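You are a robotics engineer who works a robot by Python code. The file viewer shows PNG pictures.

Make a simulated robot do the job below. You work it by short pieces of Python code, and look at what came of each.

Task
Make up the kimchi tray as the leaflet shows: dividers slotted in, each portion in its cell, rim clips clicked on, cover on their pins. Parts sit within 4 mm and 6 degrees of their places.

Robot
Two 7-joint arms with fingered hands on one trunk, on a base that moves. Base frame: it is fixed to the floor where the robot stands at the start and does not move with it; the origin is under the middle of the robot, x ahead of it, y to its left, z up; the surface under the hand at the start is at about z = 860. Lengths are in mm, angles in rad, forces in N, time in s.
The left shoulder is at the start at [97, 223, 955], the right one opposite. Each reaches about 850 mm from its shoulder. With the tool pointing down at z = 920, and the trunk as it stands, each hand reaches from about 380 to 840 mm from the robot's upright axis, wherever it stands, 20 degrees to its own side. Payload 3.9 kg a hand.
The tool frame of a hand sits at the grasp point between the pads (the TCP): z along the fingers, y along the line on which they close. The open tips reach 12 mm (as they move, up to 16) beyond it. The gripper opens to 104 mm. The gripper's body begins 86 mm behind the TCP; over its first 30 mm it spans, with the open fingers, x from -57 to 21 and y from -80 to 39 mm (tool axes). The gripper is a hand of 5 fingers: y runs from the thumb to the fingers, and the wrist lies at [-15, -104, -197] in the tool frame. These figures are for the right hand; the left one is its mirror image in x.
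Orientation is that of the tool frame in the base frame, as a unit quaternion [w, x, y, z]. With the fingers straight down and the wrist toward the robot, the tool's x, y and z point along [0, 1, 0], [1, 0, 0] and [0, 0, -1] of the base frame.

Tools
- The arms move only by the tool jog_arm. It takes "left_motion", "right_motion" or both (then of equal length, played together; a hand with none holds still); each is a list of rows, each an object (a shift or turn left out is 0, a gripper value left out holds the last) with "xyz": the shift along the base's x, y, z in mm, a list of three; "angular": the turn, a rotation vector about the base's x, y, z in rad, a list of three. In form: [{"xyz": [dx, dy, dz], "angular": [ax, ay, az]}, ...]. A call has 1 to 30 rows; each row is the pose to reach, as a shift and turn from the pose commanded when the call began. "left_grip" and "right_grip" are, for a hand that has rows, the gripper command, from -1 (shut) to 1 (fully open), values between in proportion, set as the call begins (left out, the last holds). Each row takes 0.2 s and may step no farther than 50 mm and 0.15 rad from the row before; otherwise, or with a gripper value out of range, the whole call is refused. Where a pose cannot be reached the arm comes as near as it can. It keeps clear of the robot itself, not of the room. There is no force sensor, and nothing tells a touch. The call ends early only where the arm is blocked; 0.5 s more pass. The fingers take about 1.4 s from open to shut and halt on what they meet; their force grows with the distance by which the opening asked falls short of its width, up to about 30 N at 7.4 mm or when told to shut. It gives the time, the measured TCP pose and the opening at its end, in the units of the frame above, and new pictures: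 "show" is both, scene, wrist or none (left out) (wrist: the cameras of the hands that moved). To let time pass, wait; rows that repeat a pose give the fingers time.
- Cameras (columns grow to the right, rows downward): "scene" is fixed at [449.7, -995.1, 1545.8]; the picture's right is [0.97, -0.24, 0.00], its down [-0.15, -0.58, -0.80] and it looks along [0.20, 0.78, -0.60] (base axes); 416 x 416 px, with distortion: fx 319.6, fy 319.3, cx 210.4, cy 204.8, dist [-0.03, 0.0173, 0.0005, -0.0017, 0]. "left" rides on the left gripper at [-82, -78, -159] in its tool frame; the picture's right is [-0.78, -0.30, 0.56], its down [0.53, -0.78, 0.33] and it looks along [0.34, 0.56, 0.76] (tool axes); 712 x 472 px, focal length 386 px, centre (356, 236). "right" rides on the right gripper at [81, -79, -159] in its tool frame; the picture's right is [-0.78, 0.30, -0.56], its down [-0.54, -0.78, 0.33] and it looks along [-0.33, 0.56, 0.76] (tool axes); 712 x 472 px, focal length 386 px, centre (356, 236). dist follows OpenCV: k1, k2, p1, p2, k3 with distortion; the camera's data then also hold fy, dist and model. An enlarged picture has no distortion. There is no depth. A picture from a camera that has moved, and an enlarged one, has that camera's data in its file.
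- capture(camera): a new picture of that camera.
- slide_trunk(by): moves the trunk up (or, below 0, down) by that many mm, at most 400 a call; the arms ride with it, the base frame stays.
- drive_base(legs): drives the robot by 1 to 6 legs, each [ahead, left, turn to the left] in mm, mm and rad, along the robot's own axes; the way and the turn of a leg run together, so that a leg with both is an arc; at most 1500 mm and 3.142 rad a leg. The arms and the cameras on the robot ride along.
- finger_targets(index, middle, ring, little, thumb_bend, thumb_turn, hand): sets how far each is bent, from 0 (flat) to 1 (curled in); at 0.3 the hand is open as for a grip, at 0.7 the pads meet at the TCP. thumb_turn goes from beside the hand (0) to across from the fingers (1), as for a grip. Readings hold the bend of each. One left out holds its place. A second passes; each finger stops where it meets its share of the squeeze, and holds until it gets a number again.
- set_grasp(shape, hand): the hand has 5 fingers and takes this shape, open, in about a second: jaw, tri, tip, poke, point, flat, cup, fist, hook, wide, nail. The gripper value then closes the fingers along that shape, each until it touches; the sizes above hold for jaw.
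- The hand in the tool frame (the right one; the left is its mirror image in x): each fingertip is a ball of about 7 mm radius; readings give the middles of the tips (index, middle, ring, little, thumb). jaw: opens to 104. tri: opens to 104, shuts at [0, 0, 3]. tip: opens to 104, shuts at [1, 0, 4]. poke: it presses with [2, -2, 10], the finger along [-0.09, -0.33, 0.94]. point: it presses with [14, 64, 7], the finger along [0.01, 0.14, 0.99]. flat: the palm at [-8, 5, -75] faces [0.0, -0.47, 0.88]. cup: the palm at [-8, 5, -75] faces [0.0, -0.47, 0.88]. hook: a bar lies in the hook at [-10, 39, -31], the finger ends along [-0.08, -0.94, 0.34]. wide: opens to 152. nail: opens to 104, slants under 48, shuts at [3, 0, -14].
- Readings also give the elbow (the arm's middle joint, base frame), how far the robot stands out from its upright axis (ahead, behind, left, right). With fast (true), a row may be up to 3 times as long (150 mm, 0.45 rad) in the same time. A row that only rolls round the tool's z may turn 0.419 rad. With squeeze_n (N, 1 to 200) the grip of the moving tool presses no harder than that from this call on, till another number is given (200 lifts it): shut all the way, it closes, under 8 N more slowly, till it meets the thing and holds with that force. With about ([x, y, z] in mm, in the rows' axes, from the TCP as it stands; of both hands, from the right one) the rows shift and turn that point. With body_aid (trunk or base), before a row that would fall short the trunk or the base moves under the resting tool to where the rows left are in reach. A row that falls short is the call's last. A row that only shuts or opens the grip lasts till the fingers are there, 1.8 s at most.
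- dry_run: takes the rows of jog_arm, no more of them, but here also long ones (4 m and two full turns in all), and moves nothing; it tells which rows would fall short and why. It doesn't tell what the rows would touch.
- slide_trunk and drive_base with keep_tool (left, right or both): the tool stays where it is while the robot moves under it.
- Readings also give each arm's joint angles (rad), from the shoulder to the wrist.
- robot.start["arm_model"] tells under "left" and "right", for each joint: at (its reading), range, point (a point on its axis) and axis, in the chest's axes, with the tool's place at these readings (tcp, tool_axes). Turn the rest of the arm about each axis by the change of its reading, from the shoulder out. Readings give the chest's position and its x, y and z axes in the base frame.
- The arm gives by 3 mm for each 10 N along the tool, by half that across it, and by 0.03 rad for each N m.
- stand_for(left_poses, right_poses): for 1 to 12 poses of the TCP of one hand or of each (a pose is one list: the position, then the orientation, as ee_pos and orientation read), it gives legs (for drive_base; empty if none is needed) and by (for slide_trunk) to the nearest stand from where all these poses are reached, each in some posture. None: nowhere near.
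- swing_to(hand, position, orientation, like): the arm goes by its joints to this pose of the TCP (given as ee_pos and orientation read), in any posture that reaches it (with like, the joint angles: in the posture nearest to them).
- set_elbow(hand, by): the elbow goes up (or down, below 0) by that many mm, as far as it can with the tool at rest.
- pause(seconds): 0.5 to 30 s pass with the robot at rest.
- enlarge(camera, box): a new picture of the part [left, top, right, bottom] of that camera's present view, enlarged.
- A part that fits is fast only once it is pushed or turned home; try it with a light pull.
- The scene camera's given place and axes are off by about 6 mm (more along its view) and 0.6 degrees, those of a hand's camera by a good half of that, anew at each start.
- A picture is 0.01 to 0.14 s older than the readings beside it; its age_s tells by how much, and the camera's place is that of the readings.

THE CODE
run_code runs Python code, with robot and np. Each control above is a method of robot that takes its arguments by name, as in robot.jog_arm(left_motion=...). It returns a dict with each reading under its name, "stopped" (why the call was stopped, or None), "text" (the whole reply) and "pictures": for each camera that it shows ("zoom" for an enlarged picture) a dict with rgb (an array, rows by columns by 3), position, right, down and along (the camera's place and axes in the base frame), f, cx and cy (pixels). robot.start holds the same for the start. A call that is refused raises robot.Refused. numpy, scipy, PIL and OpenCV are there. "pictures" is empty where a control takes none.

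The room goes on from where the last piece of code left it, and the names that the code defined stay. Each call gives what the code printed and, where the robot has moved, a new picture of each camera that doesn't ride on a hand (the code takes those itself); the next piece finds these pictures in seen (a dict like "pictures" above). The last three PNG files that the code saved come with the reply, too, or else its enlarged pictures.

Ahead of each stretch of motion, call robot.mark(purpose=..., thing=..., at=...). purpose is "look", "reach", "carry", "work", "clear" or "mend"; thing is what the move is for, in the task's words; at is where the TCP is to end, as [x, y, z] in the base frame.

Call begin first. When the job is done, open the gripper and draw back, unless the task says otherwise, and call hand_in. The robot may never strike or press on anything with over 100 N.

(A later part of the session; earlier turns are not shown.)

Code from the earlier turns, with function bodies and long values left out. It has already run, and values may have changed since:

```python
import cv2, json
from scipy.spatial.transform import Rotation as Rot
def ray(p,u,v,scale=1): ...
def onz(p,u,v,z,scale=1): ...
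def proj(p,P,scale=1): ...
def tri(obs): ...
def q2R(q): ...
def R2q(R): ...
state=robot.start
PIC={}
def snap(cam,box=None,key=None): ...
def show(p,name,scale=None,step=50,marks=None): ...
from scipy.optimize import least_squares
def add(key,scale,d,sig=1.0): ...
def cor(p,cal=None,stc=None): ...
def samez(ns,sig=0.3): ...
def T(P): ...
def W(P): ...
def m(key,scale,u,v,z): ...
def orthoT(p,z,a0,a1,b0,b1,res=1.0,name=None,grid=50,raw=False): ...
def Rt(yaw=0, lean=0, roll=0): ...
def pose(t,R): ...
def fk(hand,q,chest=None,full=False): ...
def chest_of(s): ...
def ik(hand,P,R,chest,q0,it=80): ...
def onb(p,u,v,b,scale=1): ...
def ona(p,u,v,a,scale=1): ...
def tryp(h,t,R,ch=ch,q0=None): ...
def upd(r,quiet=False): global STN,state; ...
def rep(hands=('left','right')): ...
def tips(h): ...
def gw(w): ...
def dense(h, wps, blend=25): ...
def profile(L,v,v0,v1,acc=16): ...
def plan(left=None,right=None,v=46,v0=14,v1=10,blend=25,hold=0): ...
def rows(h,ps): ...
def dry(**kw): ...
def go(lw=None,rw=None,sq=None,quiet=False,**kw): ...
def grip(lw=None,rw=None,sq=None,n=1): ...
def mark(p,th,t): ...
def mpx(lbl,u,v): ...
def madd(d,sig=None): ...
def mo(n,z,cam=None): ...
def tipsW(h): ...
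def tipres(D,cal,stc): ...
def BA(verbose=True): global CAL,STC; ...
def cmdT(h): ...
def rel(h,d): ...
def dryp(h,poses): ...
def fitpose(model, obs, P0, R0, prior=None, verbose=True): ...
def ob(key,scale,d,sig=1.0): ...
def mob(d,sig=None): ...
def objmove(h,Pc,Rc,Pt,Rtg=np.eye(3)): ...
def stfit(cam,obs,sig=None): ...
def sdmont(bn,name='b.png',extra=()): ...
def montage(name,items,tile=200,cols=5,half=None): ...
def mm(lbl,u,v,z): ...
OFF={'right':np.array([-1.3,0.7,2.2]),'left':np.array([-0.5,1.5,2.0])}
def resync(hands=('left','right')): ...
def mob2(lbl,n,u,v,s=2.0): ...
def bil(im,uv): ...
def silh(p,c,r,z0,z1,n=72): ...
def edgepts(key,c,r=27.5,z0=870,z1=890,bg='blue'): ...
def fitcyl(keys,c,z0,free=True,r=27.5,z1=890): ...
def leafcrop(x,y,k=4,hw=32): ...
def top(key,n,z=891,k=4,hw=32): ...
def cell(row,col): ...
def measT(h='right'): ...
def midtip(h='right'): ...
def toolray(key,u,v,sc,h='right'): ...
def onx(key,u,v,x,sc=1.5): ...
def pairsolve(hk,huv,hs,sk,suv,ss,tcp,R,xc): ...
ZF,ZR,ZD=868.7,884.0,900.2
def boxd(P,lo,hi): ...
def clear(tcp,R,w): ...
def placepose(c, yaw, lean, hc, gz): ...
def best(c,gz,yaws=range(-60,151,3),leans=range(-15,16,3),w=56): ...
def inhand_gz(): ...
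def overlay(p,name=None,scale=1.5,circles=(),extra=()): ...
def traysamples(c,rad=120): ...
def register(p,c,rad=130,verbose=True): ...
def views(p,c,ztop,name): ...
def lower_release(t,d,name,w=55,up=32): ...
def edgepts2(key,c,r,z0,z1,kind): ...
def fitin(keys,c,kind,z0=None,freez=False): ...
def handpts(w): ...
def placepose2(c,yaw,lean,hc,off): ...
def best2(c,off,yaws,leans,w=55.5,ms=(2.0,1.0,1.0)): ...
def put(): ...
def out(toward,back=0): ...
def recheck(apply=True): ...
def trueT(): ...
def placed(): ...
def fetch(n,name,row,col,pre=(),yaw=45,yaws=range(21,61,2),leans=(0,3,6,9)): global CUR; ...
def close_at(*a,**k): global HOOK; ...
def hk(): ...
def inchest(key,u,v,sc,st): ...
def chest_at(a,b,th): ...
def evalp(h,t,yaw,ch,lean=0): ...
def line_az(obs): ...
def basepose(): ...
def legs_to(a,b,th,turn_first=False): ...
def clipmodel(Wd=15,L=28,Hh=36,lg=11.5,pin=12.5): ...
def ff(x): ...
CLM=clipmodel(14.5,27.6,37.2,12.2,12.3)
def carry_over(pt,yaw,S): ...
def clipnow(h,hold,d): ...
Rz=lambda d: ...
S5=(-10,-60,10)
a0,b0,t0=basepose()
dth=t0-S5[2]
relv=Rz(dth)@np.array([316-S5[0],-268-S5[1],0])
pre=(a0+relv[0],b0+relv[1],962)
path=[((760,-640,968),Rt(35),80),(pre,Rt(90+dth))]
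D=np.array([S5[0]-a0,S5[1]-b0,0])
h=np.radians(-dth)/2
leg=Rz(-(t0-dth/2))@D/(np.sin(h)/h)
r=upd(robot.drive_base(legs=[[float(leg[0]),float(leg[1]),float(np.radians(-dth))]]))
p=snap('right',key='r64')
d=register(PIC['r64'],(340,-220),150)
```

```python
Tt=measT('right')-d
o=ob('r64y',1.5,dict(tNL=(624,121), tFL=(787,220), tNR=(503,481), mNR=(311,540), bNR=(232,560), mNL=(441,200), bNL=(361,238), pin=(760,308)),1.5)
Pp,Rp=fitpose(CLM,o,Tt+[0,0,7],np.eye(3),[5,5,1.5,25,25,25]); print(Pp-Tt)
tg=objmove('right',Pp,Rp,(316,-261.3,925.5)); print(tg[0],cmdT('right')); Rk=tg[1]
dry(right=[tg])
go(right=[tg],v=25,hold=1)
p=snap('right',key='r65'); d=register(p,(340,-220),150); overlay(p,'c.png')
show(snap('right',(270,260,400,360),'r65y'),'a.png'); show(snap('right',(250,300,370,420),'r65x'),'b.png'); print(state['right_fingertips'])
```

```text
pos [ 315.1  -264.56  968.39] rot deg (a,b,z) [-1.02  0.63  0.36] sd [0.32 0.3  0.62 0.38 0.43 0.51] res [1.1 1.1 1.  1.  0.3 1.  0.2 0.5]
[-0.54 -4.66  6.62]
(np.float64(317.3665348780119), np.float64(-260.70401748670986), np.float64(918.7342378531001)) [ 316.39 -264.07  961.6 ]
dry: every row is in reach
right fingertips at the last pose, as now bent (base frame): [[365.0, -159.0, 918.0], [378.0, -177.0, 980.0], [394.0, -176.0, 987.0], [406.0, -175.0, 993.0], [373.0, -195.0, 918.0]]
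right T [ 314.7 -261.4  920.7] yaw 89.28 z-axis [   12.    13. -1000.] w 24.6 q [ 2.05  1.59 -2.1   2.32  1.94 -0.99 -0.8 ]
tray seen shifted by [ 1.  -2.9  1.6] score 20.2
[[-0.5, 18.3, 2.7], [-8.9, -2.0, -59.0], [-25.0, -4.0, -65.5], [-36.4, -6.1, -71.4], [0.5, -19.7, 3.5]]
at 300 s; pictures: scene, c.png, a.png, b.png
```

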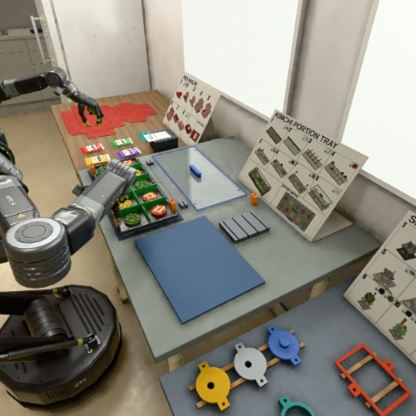

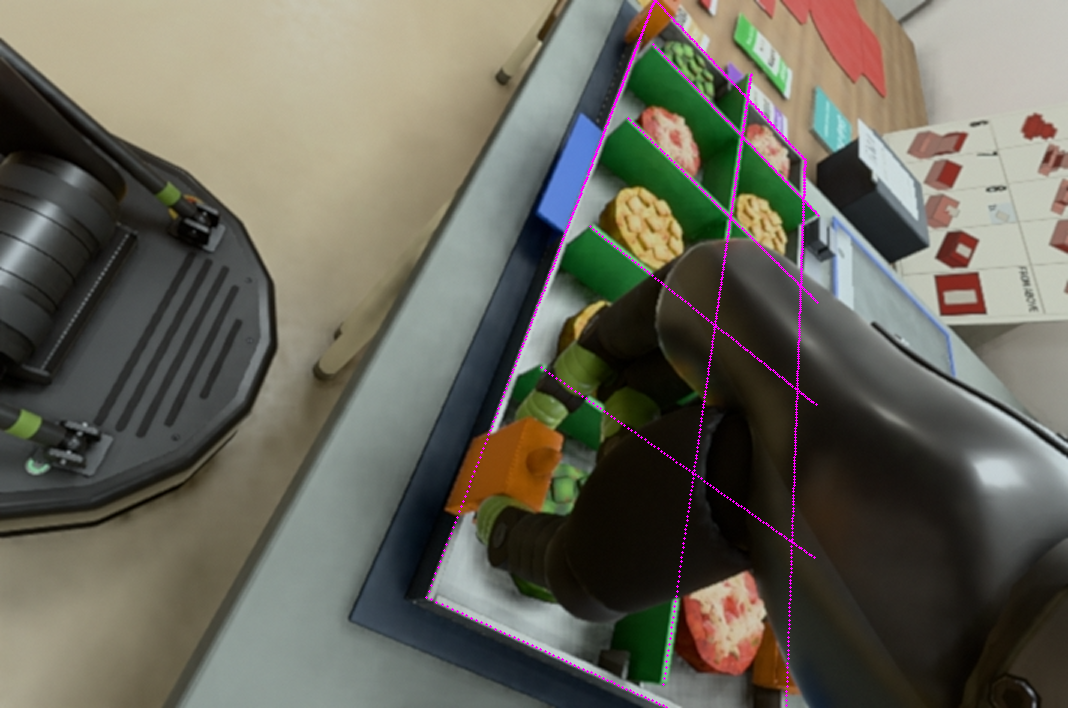

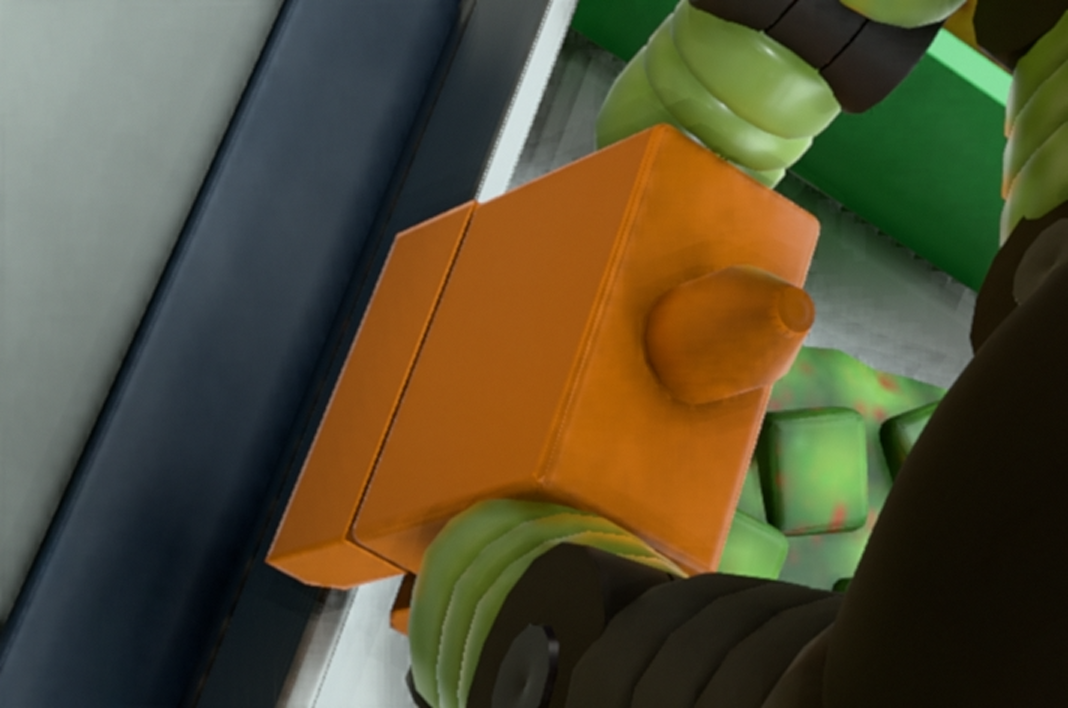

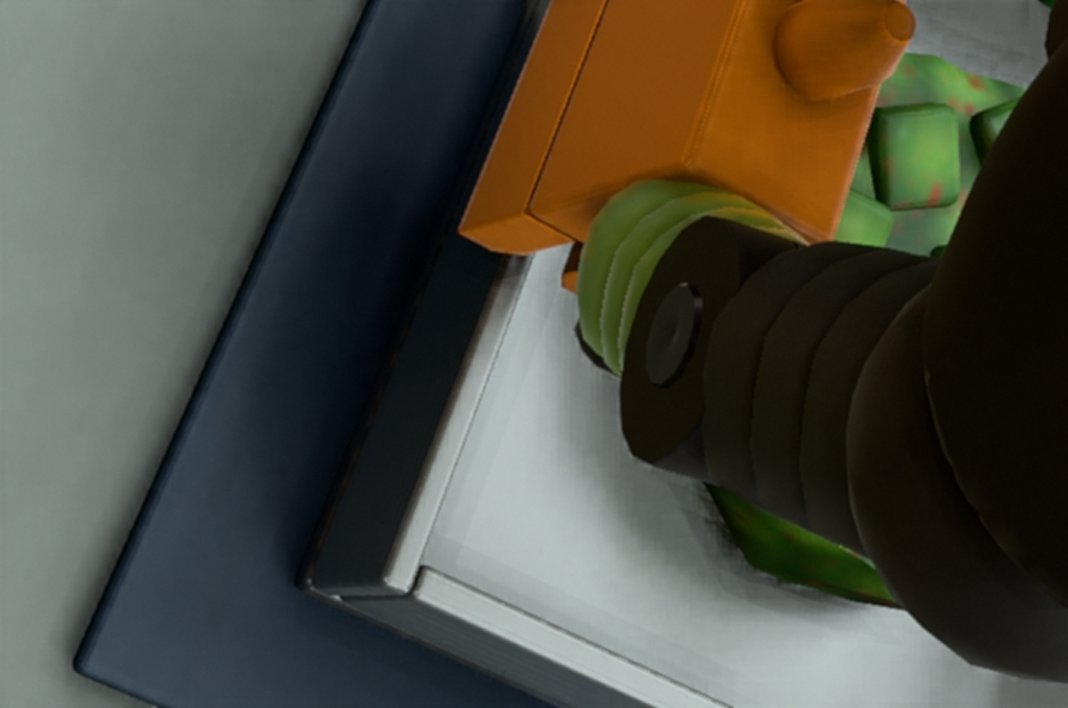

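```python
o=ob('r65y',1.5,dict(tNL=(661,121), tFL=(824,220), tNR=(540,481), mNR=(348,540), bNR=(266,562), mNL=(476,201), bNL=(397,237), pin=(795,310)),1.5)
P2,R2=fitpose(CLM,o,measT('right')-d+[0,-2,6.6],np.eye(3),[5,5,1.2,25,25,25]); print(P2-(measT('right')-d))
zb=P2[2]-37.2
for u,v in [(477,198),(508,190),(549,3),(578,3)]: print('rim',(u,v),m('r65y',1.5,u,v,ZR))
for u,v in [(384,580),(410,592),(414,594),(440,430),(467,440),(680,707),(730,707)]: print('corner',(u,v),m('r65x',1.5,u,v,ZR))
for u,v in [(459,232),(495,252),(562,286)]: print('leg',(u,v),m('r65x',1.5,u,v,zb))
```

```text
pos [ 315.5  -261.09  924.9 ] rot deg (a,b,z) [ 0.02  0.2  -0.12] sd [0.33 0.31 0.61 0.41 0.46 0.53] res [1.  1.2 1.6 0.5 0.8 0.5 0.2 1.3]
[ 1.82 -2.59  5.75]
rim (477, 198) [ 315.  -238.7  884. ]
rim (508, 190) [ 317.4 -236.6  884. ]
rim (549, 3) [ 314.8 -219.   884. ]
rim (578, 3) [ 317.4 -217.4  884. ]
corner (384, 580) [ 314.8 -302.5  884. ]
corner (410, 592) [ 317.4 -302.5  884. ]
corner (414, 594) [ 317.8 -302.5  884. ]
corner (440, 430) [ 314.7 -289.7  884. ]
corner (467, 440) [ 317.4 -289.4  884. ]
corner (680, 707) [ 345.8 -301.8  884. ]
corner (730, 707) [ 350.7 -300.1  884. ]
leg (459, 232) [ 308.  -274.9  887.7]
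leg (495, 252) [ 311.9 -274.9  887.7]
leg (562, 286) [ 319.2 -274.8  887.7]
at 300 s; pictures: none, as the robot has not moved
```

```python
c0=cmdT('right'); f0=measT('right')-c0; print(f0)
mark('work','rim clip 3',c0+[0.5,0,-16])
go(right=[(tuple(c0+[0.5,0,-3]),Rk,1),(tuple(c0+[0.5,0,-24]),Rk)],v=5,v0=3,v1=3,hold=2)
p=snap('right',key='r66'); d=register(p,(340,-220),150)
show(snap('right',(270,260,400,360),'r66y'),'a.png'); show(snap('right',(250,300,370,420),'r66x'),'b.png'); print(measT('right')-cmdT('right')-f0,state['right_fingertips'])
```

```text
[-2.72 -0.7   1.97]
right T [ 314.8 -259.9  902.5] yaw 89.40 z-axis [   16.    16. -1000.] w 25.7 q [ 2.    1.58 -2.12  2.31  1.91 -0.93 -0.83]
tray seen shifted by [ 0.6 -2.9  1.4] score 20.3
[-0.33  1.5   5.8 ] [[-0.5, 18.3, 2.7], [-8.9, -2.0, -59.0], [-25.0, -4.0, -65.5], [-36.4, -6.1, -71.4], [-0.1, -19.5, 0.9]]
at 302 s; pictures: scene, a.png, b.png
```

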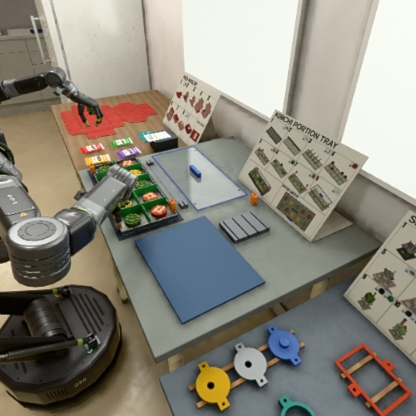

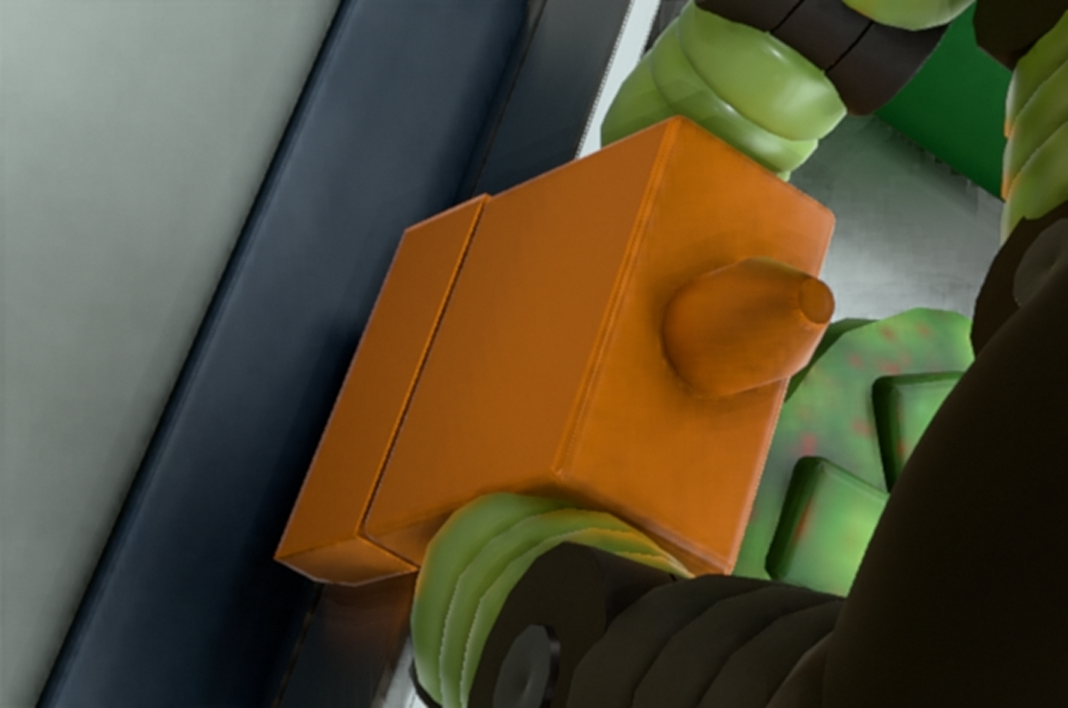

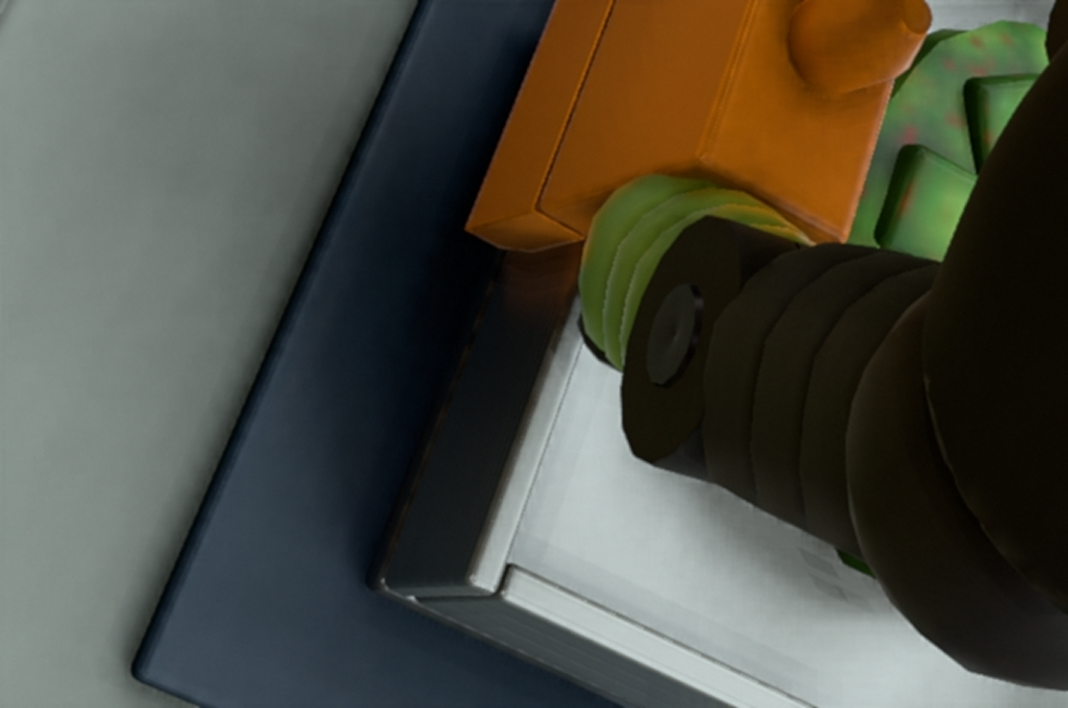

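```python
o=ob('r66y',1.5,dict(tNL=(677,113), tFL=(839,213), tNR=(558,472), mNR=(359,535), bNR=(274,558), mNL=(487,194), bNL=(405,231), pin=(816,300)),1.5)
P2,R2=fitpose(CLM,o,np.array([316,-261,909.]),np.eye(3),[5,5,1.2,25,25,25])
print(m('r66x',1.5,471,578,ZR),m('r66x',1.5,497,591,ZR))
go(right=[(rel('right',(0,0,-2.3)),Rk)],v=3,v0=3,v1=3,hold=1)
z0=measT('right')[2]; print('deflection',z0-cmdT('right')[2]-f0[2]); snap('right',(250,270,370,420),'r67x')
c0=cmdT('right')
go(right=[((c0[0],c0[1],z0-f0[2]+4.5),Rk)],v=5,v0=5,v1=1.5,hold=1)
print(cmdT('right'),measT('right')-cmdT('right')-f0,measT('right')[2]-z0,state['right_fingertips'])
snap('right',(250,270,370,420),'r68x'); show(PIC['r67x'],'a.png'); show(PIC['r68x'],'b.png')
```

```text
pos [ 316.14 -260.15  909.12] rot deg (a,b,z) [-0.48  0.26 -0.31] sd [0.33 0.31 0.59 0.41 0.45 0.54] res [1.3 1.1 1.7 0.9 0.9 0.8 0.6 1. ]
[ 314.8 -302.2  884. ] [ 317.3 -302.3  884. ]
right T [ 314.8 -259.6  902. ] yaw 89.40 z-axis [   18.    18. -1000.] w 25.8 q [ 2.    1.58 -2.12  2.31  1.91 -0.93 -0.83]
deflection 7.599999999999909
right T [ 315.6 -260.7  905.9] yaw 89.39 z-axis [   13.     8. -1000.] w 22.7 q [ 2.    1.58 -2.11  2.31  1.92 -0.95 -0.83]
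[ 317.87 -260.7   904.53] [ 0.49  0.68 -0.6 ] 3.8999999999999773 [[-0.1, 18.4, 3.9], [-8.9, -2.0, -59.0], [-25.0, -4.0, -65.5], [-36.4, -6.1, -71.4], [0.2, -19.0, 2.7]]
at 304 s; pictures: scene, a.png, b.png
```

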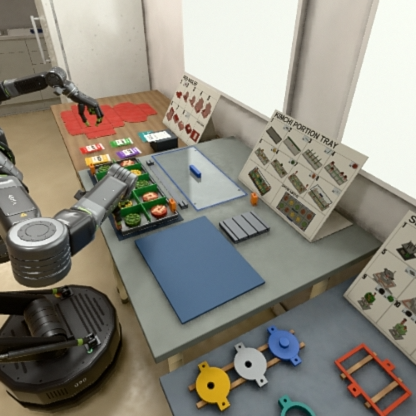

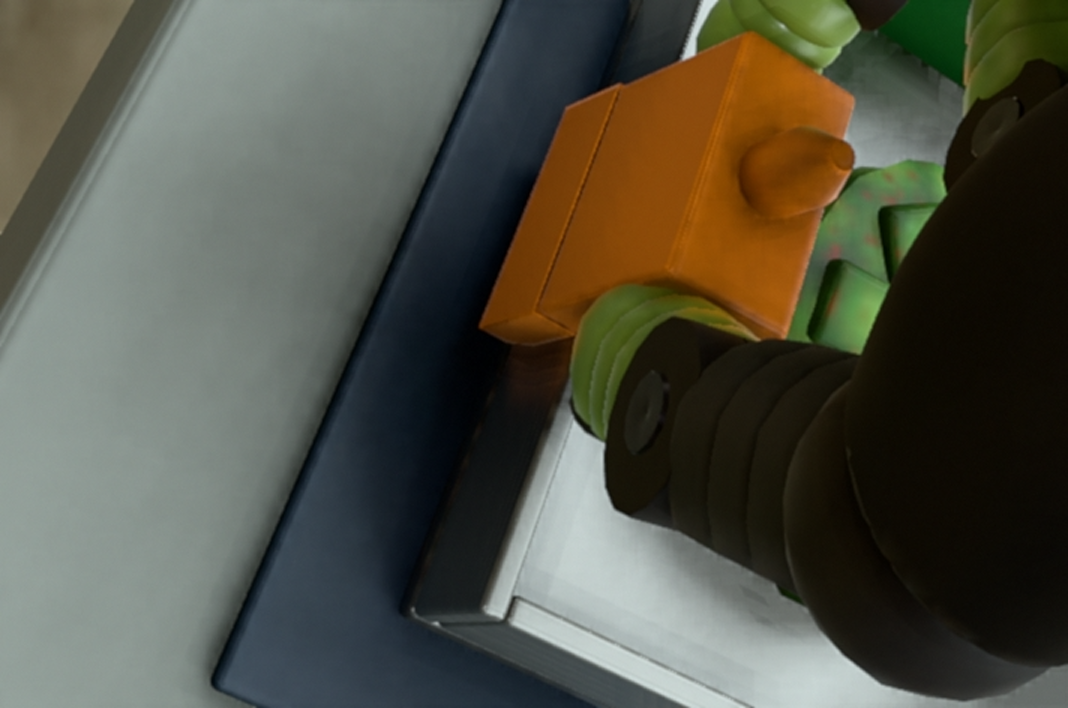

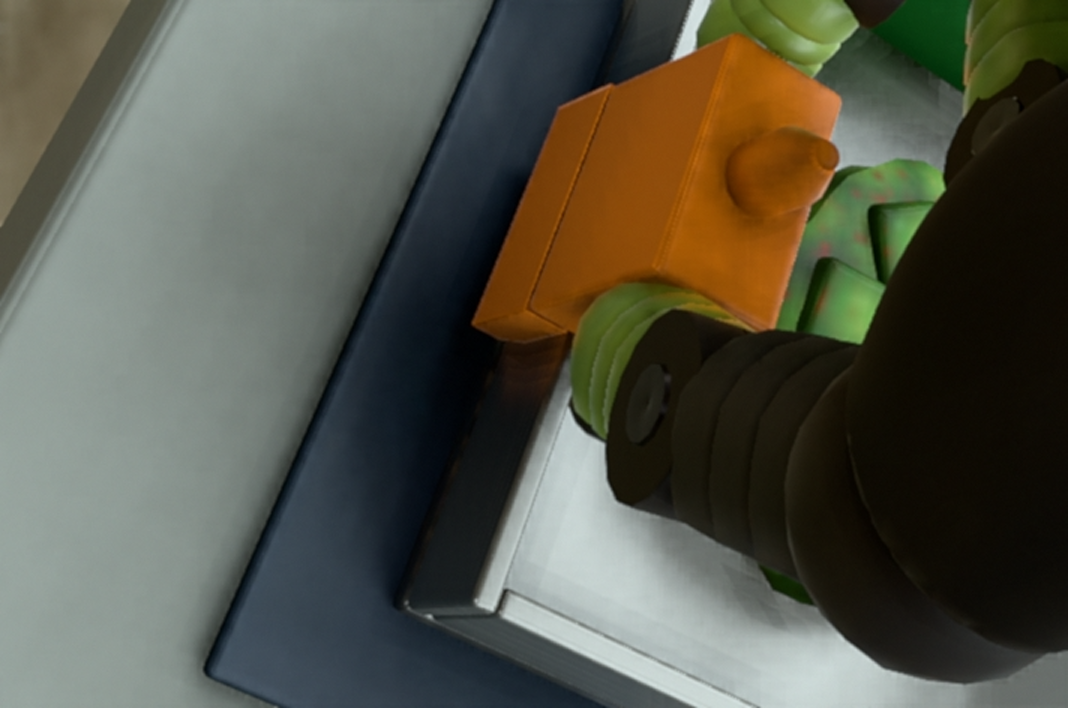

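```python
z1=measT('right')[2]
go(right=[(rel('right',(0,0,2.5)),Rk)],v=1.3,v0=1.3,v1=1.3,hold=1)
print(measT('right')-cmdT('right')-f0,measT('right')[2]-z1,state['right_fingertips'])
show(snap('right',(250,270,370,420),'r69x'),'b.png')
```

```text
right T [ 317.  -261.5  909.1] yaw 89.28 z-axis [   12.    15. -1000.] w 23.9 q [ 2.01  1.58 -2.1   2.31  1.92 -0.96 -0.82]
[ 1.85 -0.07  0.1 ] 3.2000000000000455 [[1.2, 17.6, 4.0], [-8.9, -2.0, -59.0], [-25.0, -4.0, -65.5], [-36.4, -6.1, -71.4], [0.2, -19.0, 2.7]]
at 305 s; pictures: scene, b.png
```

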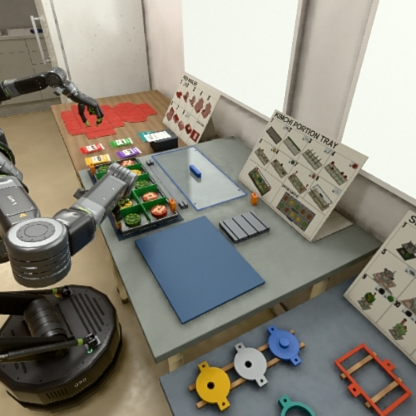

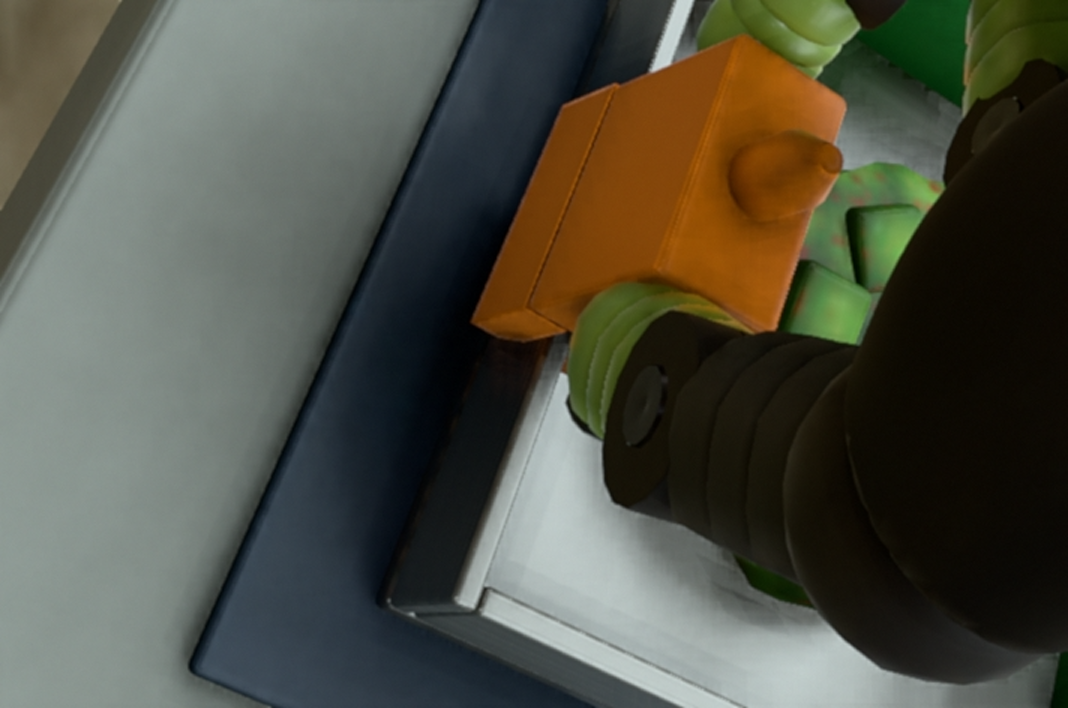

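```python
def track(k0,k1,pts,scale=1.5,win=31):
    g=[cv2.GaussianBlur(cv2.cvtColor(PIC[k]['rgb'],cv2.COLOR_RGB2GRAY).astype(np.float32),(0,0),1.0) for k in (k0,k1)]
    out=[]
    for u,v in pts:
        x,y=int(round((u+.5)/scale-.5)),int(round((v+.5)/scale-.5)); w=win//2; S=22
        t=g[0][y-w:y+w+1,x-w:x+w+1]; y0,x0=max(0,y-w-S),max(0,x-w-S)
        r=cv2.matchTemplate(g[1][y0:y+w+S+1,x0:x+w+S+1],t,cv2.TM_CCOEFF_NORMED); _,mx,_,(i,j)=cv2.minMaxLoc(r)
        A=[];B=[]
        for dj in(-1,0,1):
            for di in(-1,0,1): A.append([1,di,dj,di*di,di*dj,dj*dj]); B.append(r[min(max(j+dj,0),r.shape[0]-1),min(max(i+di,0),r.shape[1]-1)])
        c=np.linalg.lstsq(np.array(A),np.array(B),rcond=None)[0]; s=np.linalg.solve([[2*c[3],c[4]],[c[4],2*c[5]]],-c[1:3])
        out.append((x,y,x0+i+s[0]+w-x,y0+j+s[1]+w-y,mx))
    return np.array(out)
def relmove(k0,k1,tray,clip,scale=1.5):
    # tray, clip: lists of (u,v,z); returns motion of each against the camera, table axes
    cam=cor(PIC[k0]); res=[]
    for L,pr in((tray,0.004),(clip,0.02)):
        tr=track(k0,k1,[l[:2] for l in L],scale); P=np.array([T(onz(cam,x,y,l[2],1)) for (x,y,*_),l in zip(tr,L)]); c=np.array(relmove.c)
        def f(x):
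            Q=(P-c)@Rot.from_rotvec(x[3:]).as_matrix().T+c+x[:3]
            return np.r_[((np.array([proj(cam,W(q)) for q in Q])-tr[:,:2]-tr[:,2:4])/0.3).ravel(),x[3:]/pr]
        s=least_squares(f,np.zeros(6),loss='soft_l1'); res.append(s.x); print('  move',s.x[:3].round(2),'rot',np.degrees(s.x[3:]).round(2),'sd',np.sqrt(np.diag(np.linalg.inv(s.jac.T@s.jac)))[:3].round(2),'res',np.abs(s.fun[:-3]).max().round(1),'ncc',tr[:,4].min().round(2))
    print('clip against tray',(res[1]-res[0])[:3].round(2))
relmove.c=(316,-261,884)
trayC=[(212,682,863.5),(408,612,866),(500,612,884),(880,213,890),(822,262,890),(915,162,886)]
clipC=[(480,327,872),(537,310,884),(620,86,884),(566,107,872),(751,33,909),(853,98,909),(843,156,921)]
for k in ('r68x','r69x'): print(k); relmove('r67x',k,trayC,clipC)
```

```text
r68x
  move [ 0.03  0.73 -2.36] rot [ 0.08  0.14 -0.07] sd [0.16 0.09 0.32] res 6.9 ncc 0.97
  move [ 0.08  0.64 -2.43] rot [ 0.3  -0.36  0.05] sd [0.13 0.13 0.29] res 5.6 ncc 0.8
clip against tray [ 0.06 -0.09 -0.07]
r69x
  move [-0.35  0.89 -6.14] rot [-0.1   0.42 -0.02] sd [0.13 0.08 0.29] res 9.9 ncc 0.8
  move [-0.31  0.08 -1.04] rot [ 0.69 -0.08 -0.7 ] sd [0.18 0.19 0.4 ] res 49.4 ncc 0.66
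clip against tray [ 0.05 -0.82  5.09]
at 305 s; pictures: none, as the robot has not moved
```

```python
ks=[k for k in PIC if k.startswith('l3')]
for k in ks:
    p=PIC[k]; print(k,p['stn'],T(p['tcp']).round(1) if 'tcp' in p else None,round(p['f']),round(p['cx']),round(p['cy']))
```

```text
l3_hFL 3 None 2303 -29 448
l3_hFR 3 None 2303 -478 783
l3_hNL 3 None 2303 -71 382
l3_hNR 3 None 2303 -531 723
l3_ldLT 3 None 2303 598 -938
l3_n2 3 None 2303 -1308 42
l3_n3 3 None 2303 -525 -394
l3_n4 3 None 2303 102 -747
l3_pinD 3 None 2303 933 1070
l3 7 None 386 356 236
l3z 7 None 2274 981 -820
l3y 7 None 866 -88 351
l31 107 None 386 356 236
l32 108 None 386 356 236
l32z 108 None 1819 167 0
l33z 110 None 1819 314 -19
l34 112 None 386 356 236
l34c 112 None 1137 447 696
l34d 112 None 3032 521 1109
l34e 112 None 3032 734 1778
l34z 112 None 2274 244 -201
l34f 112 None 386 356 236
l35 113 None 386 356 236
l35z 113 None 1819 196 -160
l36 114 None 386 356 236
l36z 114 None 1819 196 -160
l37 115 None 386 356 236
l37z 115 None 1819 196 -160
l38 116 None 386 356 236
l38z 116 None 1819 196 -160
l39 118 None 386 356 236
l39z 118 None 2274 -157 -401
at 305 s; pictures: none, as the robot has not moved
```

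```python
for k in ('l36z','l37z','l38z'): print(k,T(PIC[k]['position']).round(1))
show(PIC['l36z'],'a.png'); show(PIC['l37z'],'b.png'); show(PIC['l38z'],'c.png')
```

```text
l36z [ 225.3   31.4 1059.8]
l37z [ 225.9   31.7 1061.2]
l38z [ 225.7   32.5 1062.4]
at 305 s; pictures: a.png, b.png, c.png
```

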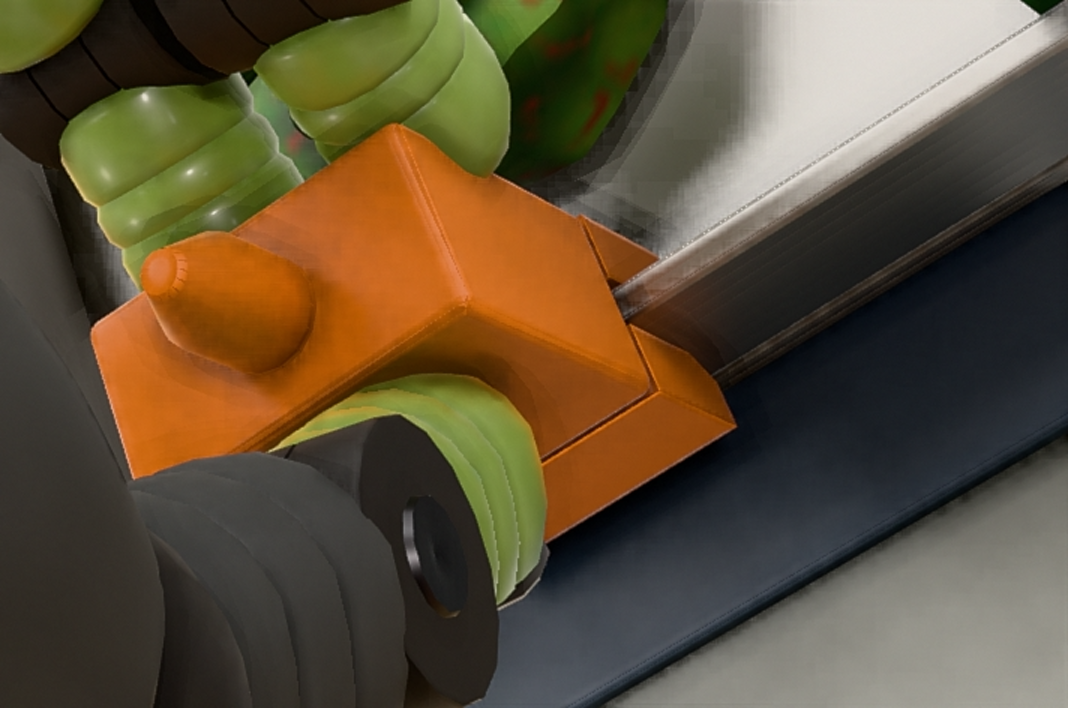

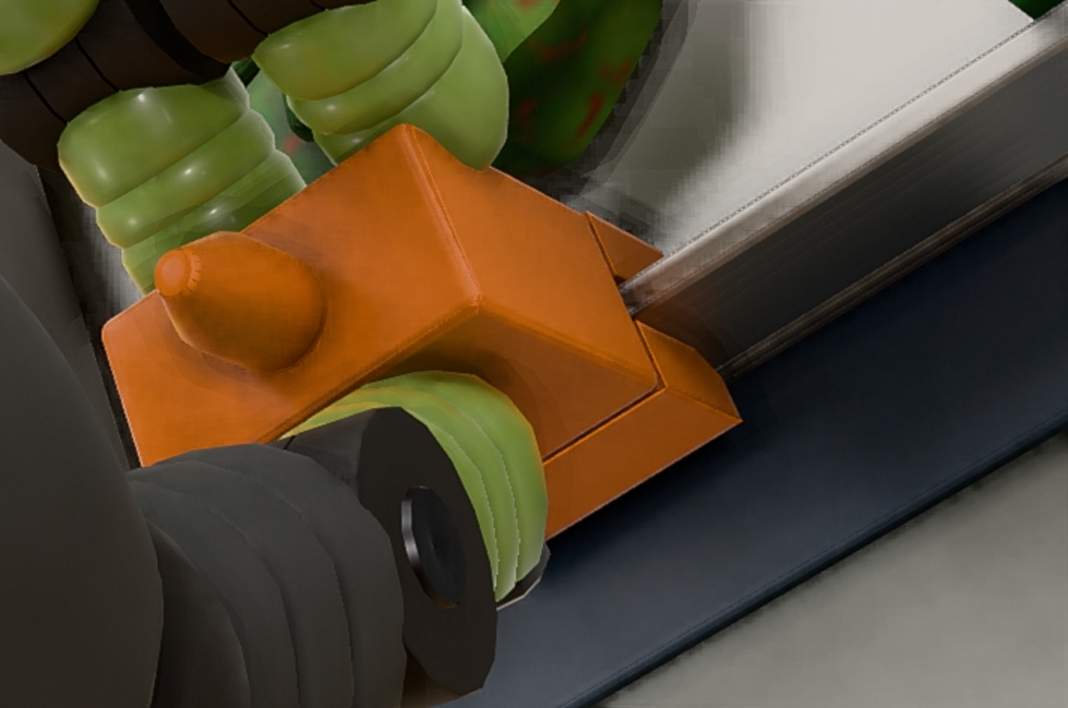

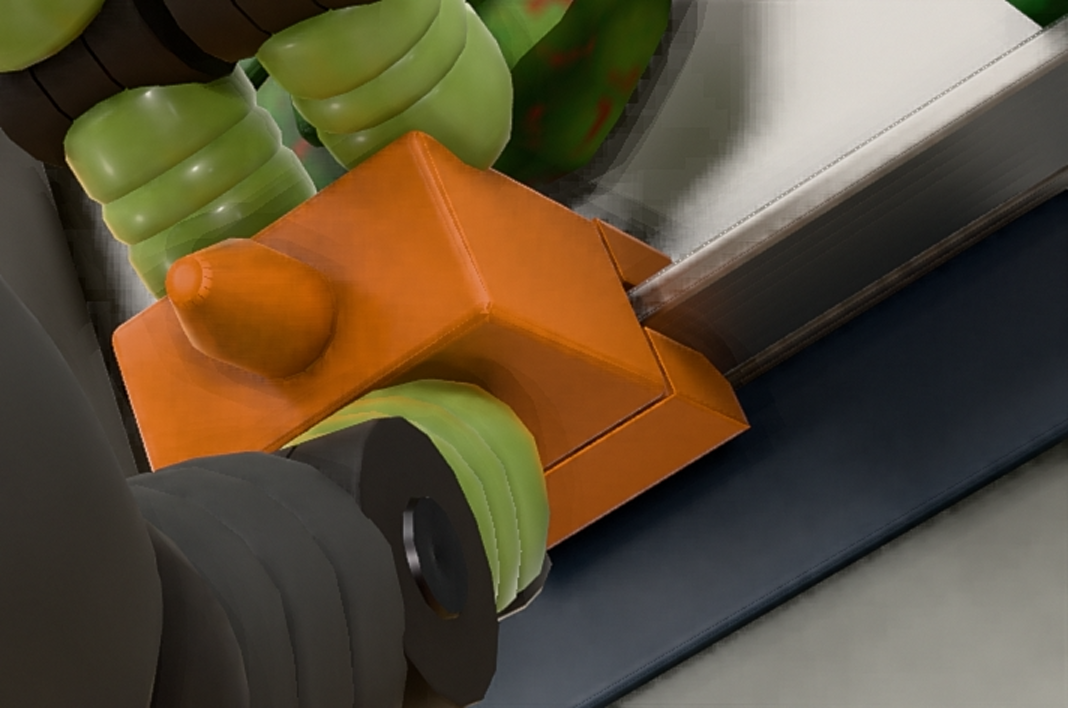

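```python
mark('mend','rim clip 3',rel('right',(0,0,19)))
go(right=[(rel('right',(0,0,19)),Rk)],v=10,v0=6,v1=5)
p=snap('right',key='r70'); d=register(p,(340,-220),150)
show(snap('right',(270,260,400,360),'r70y'),'a.png'); show(snap('right',(250,300,370,420),'r70x'),'b.png'); print(measT('right')-cmdT('right'),state['right_fingertips'])
```

```text
right T [ 317.  -261.1  928.3] yaw 89.39 z-axis [   12.    13. -1000.] w 23.9 q [ 2.04  1.59 -2.05  2.32  1.96 -1.01 -0.8 ]
tray seen shifted by [-0.1 -2.3  2. ] score 20.8
[-0.86 -0.36  2.27] [[0.1, 18.1, 5.0], [-8.9, -2.0, -59.0], [-25.0, -4.0, -65.5], [-36.4, -6.1, -71.4], [1.1, -19.8, 2.7]]
at 306 s; pictures: scene, a.png, b.png
```

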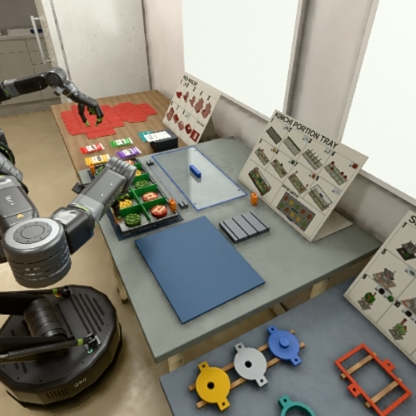

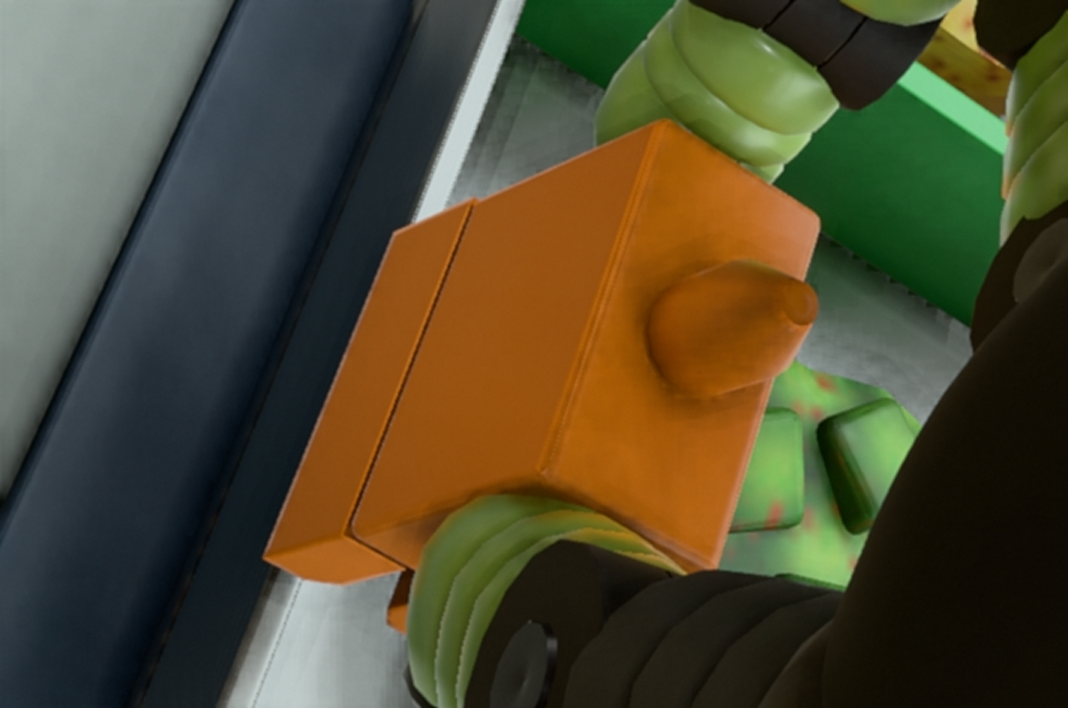

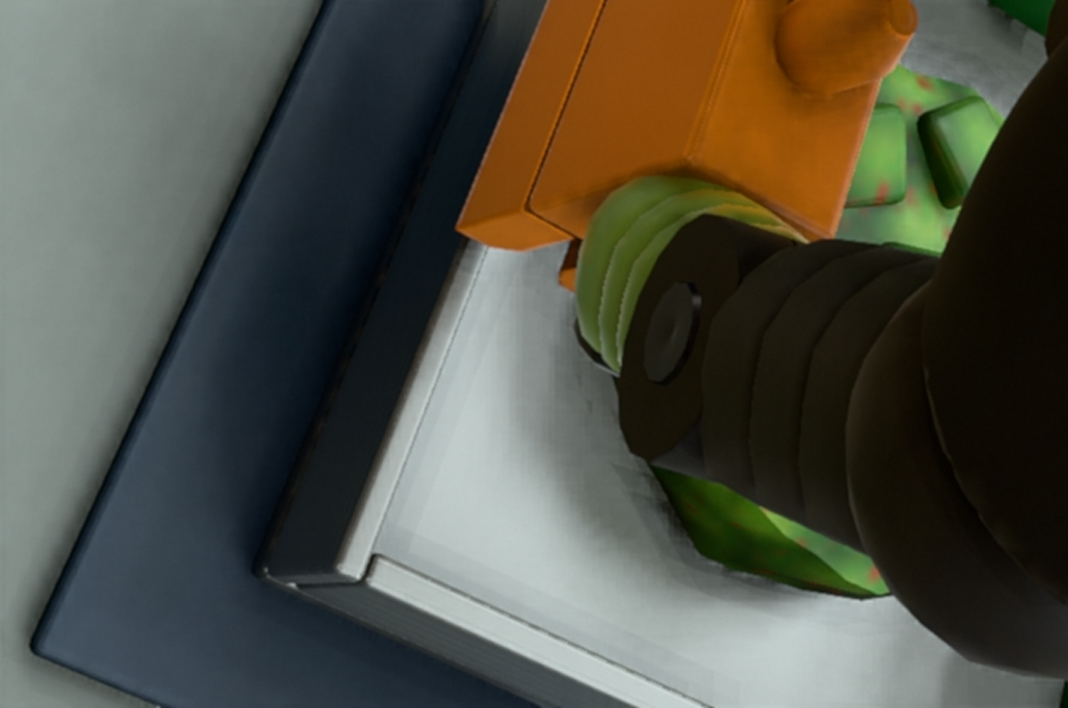

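```python
o=ob('r70y',1.5,dict(tNL=(663,116), tFL=(824,216), tNR=(543,476), mNR=(346,535), bNR=(263,558), mNL=(475,198), bNL=(394,232), pin=(799,304)),1.5)
P2,R2=fitpose(CLM,o,measT('right')-d+[1,-2.5,6.3],np.eye(3),[5,5,1.0,25,25,25]); print(P2-(measT('right')-d))
for u,v in [(412,222),(444,209),(499,3),(526,3)]: print('rim',(u,v),m('r70y',1.5,u,v,ZR))
for u,v in [(337,569),(362,580),(392,430),(418,440)]: print('corner',(u,v),m('r70x',1.5,u,v,ZR))
for u,v in [(456,229),(492,248),(559,283)]: print('leg',(u,v),m('r70x',1.5,u,v,P2[2]-37.2))
```

```text
pos [ 316.78 -261.64  932.35] rot deg (a,b,z) [-0.28  0.5  -0.23] sd [0.3  0.29 0.55 0.4  0.45 0.52] res [0.9 1.  1.3 0.5 0.8 0.3 0.8 1.2]
[-0.29 -2.85  6.1 ]
rim (412, 222) [ 315.  -240.8  884. ]
rim (444, 209) [ 317.3 -238.2  884. ]
rim (499, 3) [ 315.1 -218.1  884. ]
rim (526, 3) [ 317.5 -216.5  884. ]
corner (337, 569) [ 315.  -302.7  884. ]
corner (362, 580) [ 317.6 -302.7  884. ]
corner (392, 430) [ 315.1 -290.5  884. ]
corner (418, 440) [ 317.7 -290.3  884. ]
leg (456, 229) [ 309.1 -275.6  895.2]
leg (492, 248) [ 313.  -275.6  895.2]
leg (559, 283) [ 320.3 -275.6  895.2]
at 306 s; pictures: none, as the robot has not moved
```

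```python
c0=cmdT('right'); f0=np.array([-2.,-0.5,2.0])
mark('work','rim clip 3',c0+[0.2,0,-23.3])
go(right=[(tuple(c0+[0.2,0,-33.3]),Rk)],v=6,v0=4,v1=3,hold=2)
z0=measT('right')[2]; print('deflection',z0-cmdT('right')[2]-f0[2]); snap('right',(250,270,370,420),'r71x')
c0=cmdT('right')
go(right=[((c0[0],c0[1],z0-f0[2]+4.0),Rk)],v=5,v0=5,v1=1.5,hold=1)
print(measT('right')-cmdT('right')-f0,measT('right')[2]-z0,state['right_fingertips'])
snap('right',(250,270,370,420),'r72x'); show(PIC['r71x'],'a.png'); show(PIC['r72x'],'b.png')
```

```text
right T [ 316.2 -259.8  902.2] yaw 89.28 z-axis [   18.    16. -1000.] w 24.9 q [ 1.96  1.58 -2.09  2.31  1.91 -0.93 -0.83]
deflection 7.46576214689992
right T [ 316.4 -260.2  904.8] yaw 89.39 z-axis [   12.    13. -1000.] w 23.2 q [ 1.97  1.58 -2.08  2.31  1.92 -0.94 -0.83]
[ 0.33  1.01 -1.4 ] 2.599999999999909 [[-0.8, 19.1, 4.2], [-8.9, -2.0, -59.0], [-25.0, -4.0, -65.5], [-36.4, -6.1, -71.4], [0.0, -18.7, 3.3]]
at 310 s; pictures: scene, a.png, b.png
```

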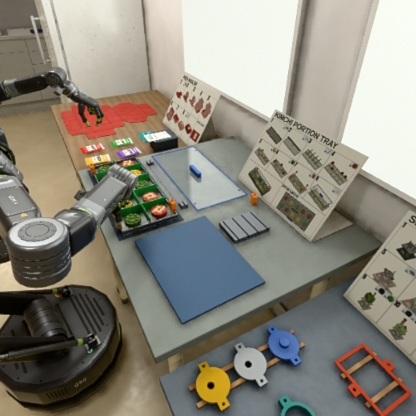

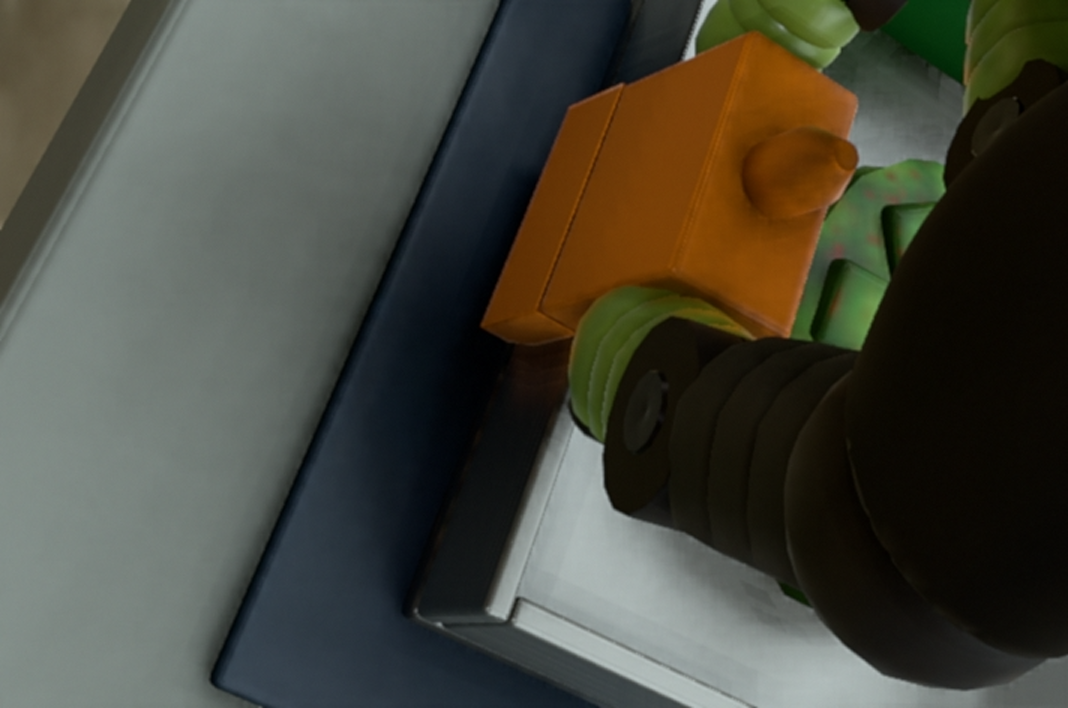

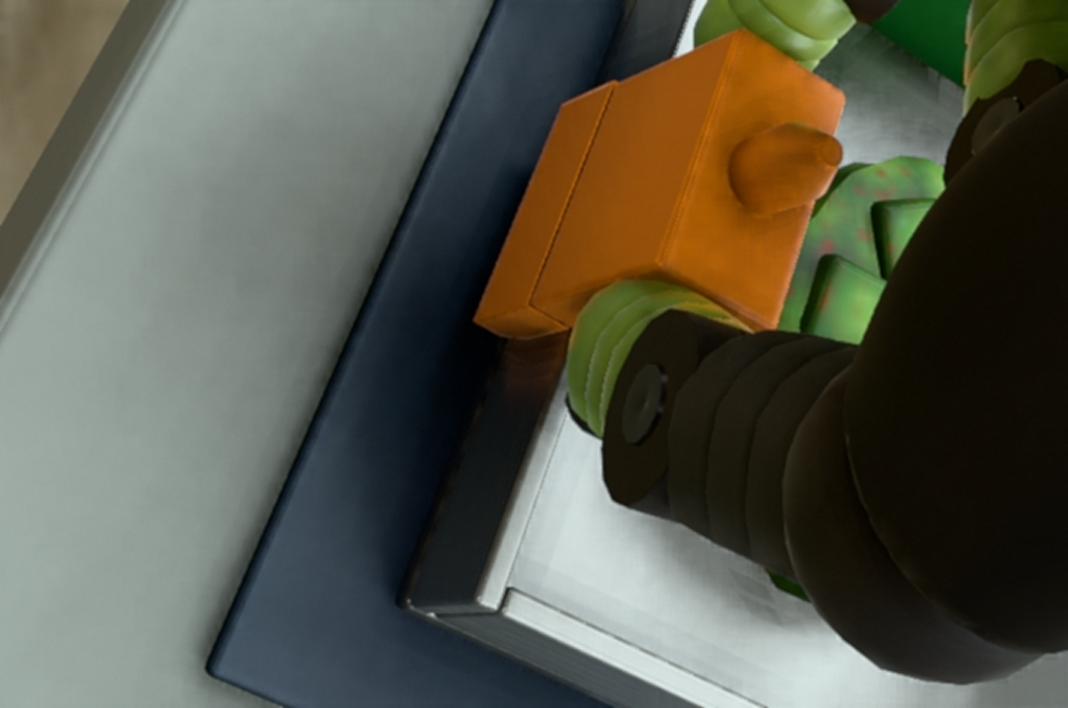

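```python
relmove('r71x','r72x',[(u+2,v,z) for u,v,z in trayC],[(u+3,v,z) for u,v,z in clipC])
print('first press against second'); relmove('r67x','r71x',trayC,clipC)
```

```text
move [-0.01  0.99 -2.56] rot [ 0.08 -0.27 -0.01] sd [0.06 0.04 0.16] res 2.7 ncc 0.97
  move [-0.12  0.89 -2.19] rot [ 0.23 -0.31  0.04] sd [0.12 0.13 0.29] res 3.3 ncc 0.81
clip against tray [-0.11 -0.1   0.37]
first press against second
  move [-0.15 -0.13  0.89] rot [-0.09  0.44  0.03] sd [0.18 0.1  0.36] res 8.1 ncc 0.98
  move [ 0.02 -0.1   0.54] rot [ 0.04 -0.11 -0.23] sd [0.12 0.12 0.25] res 3.1 ncc 0.95
clip against tray [ 0.17  0.03 -0.35]
at 310 s; pictures: none, as the robot has not moved
```

```python
c0=cmdT('right')
mark('clear','rim clip 3',(c0[0],c0[1],960))
grip(rw=38)
go(right=[((c0[0],c0[1],935),Rk,10),((c0[0]+25,c0[1]-8,968),Rt(82))],v=30)
p=snap('right',key='r73'); show(p,'c.png')
mark('reach','rim clip 4',(777,-346,893))
upd(robot.set_grasp(shape='tri',hand='right'))
path=[((600,-310,972),Rt(15),80),((742,-340,942),Rt(-15.8))]
dry(right=path+[((777,-346,936),Rt(-15.8)),((777,-346,891),Rt(-15.8))])
```

```text
right T [ 316.3 -260.5  907. ] yaw 89.28 z-axis [   12.    13. -1000.] w 38.1 q [ 1.97  1.58 -2.07  2.31  1.92 -0.95 -0.83]
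right T [ 341.2 -267.4  970.1] yaw 82.14 z-axis [   -4.     3. -1000.] w 38.2 q [ 2.06  1.57 -1.92  2.26  2.   -1.1  -0.64]
left T [384.9 343.  985.7] yaw -18.35 z-axis [   -4.     3. -1000.] w 22.9 q [ 1.24  1.33 -0.99  1.95  1.49 -1.15  0.1 ]
right T [ 340.9 -267.3  969.8] yaw 82.26 z-axis [   -2.     0. -1000.] w 100.5 q [ 2.06  1.57 -1.92  2.26  2.   -1.1  -0.64]
dry: every row is in reach
right fingertips at the last pose, as now bent (base frame): [[894.0, -142.0, 891.0], [890.0, -159.0, 890.0], [828.0, -173.0, 948.0], [826.0, -185.0, 955.0], [778.0, -146.0, 891.0]]
at 314 s; pictures: scene, c.png
```

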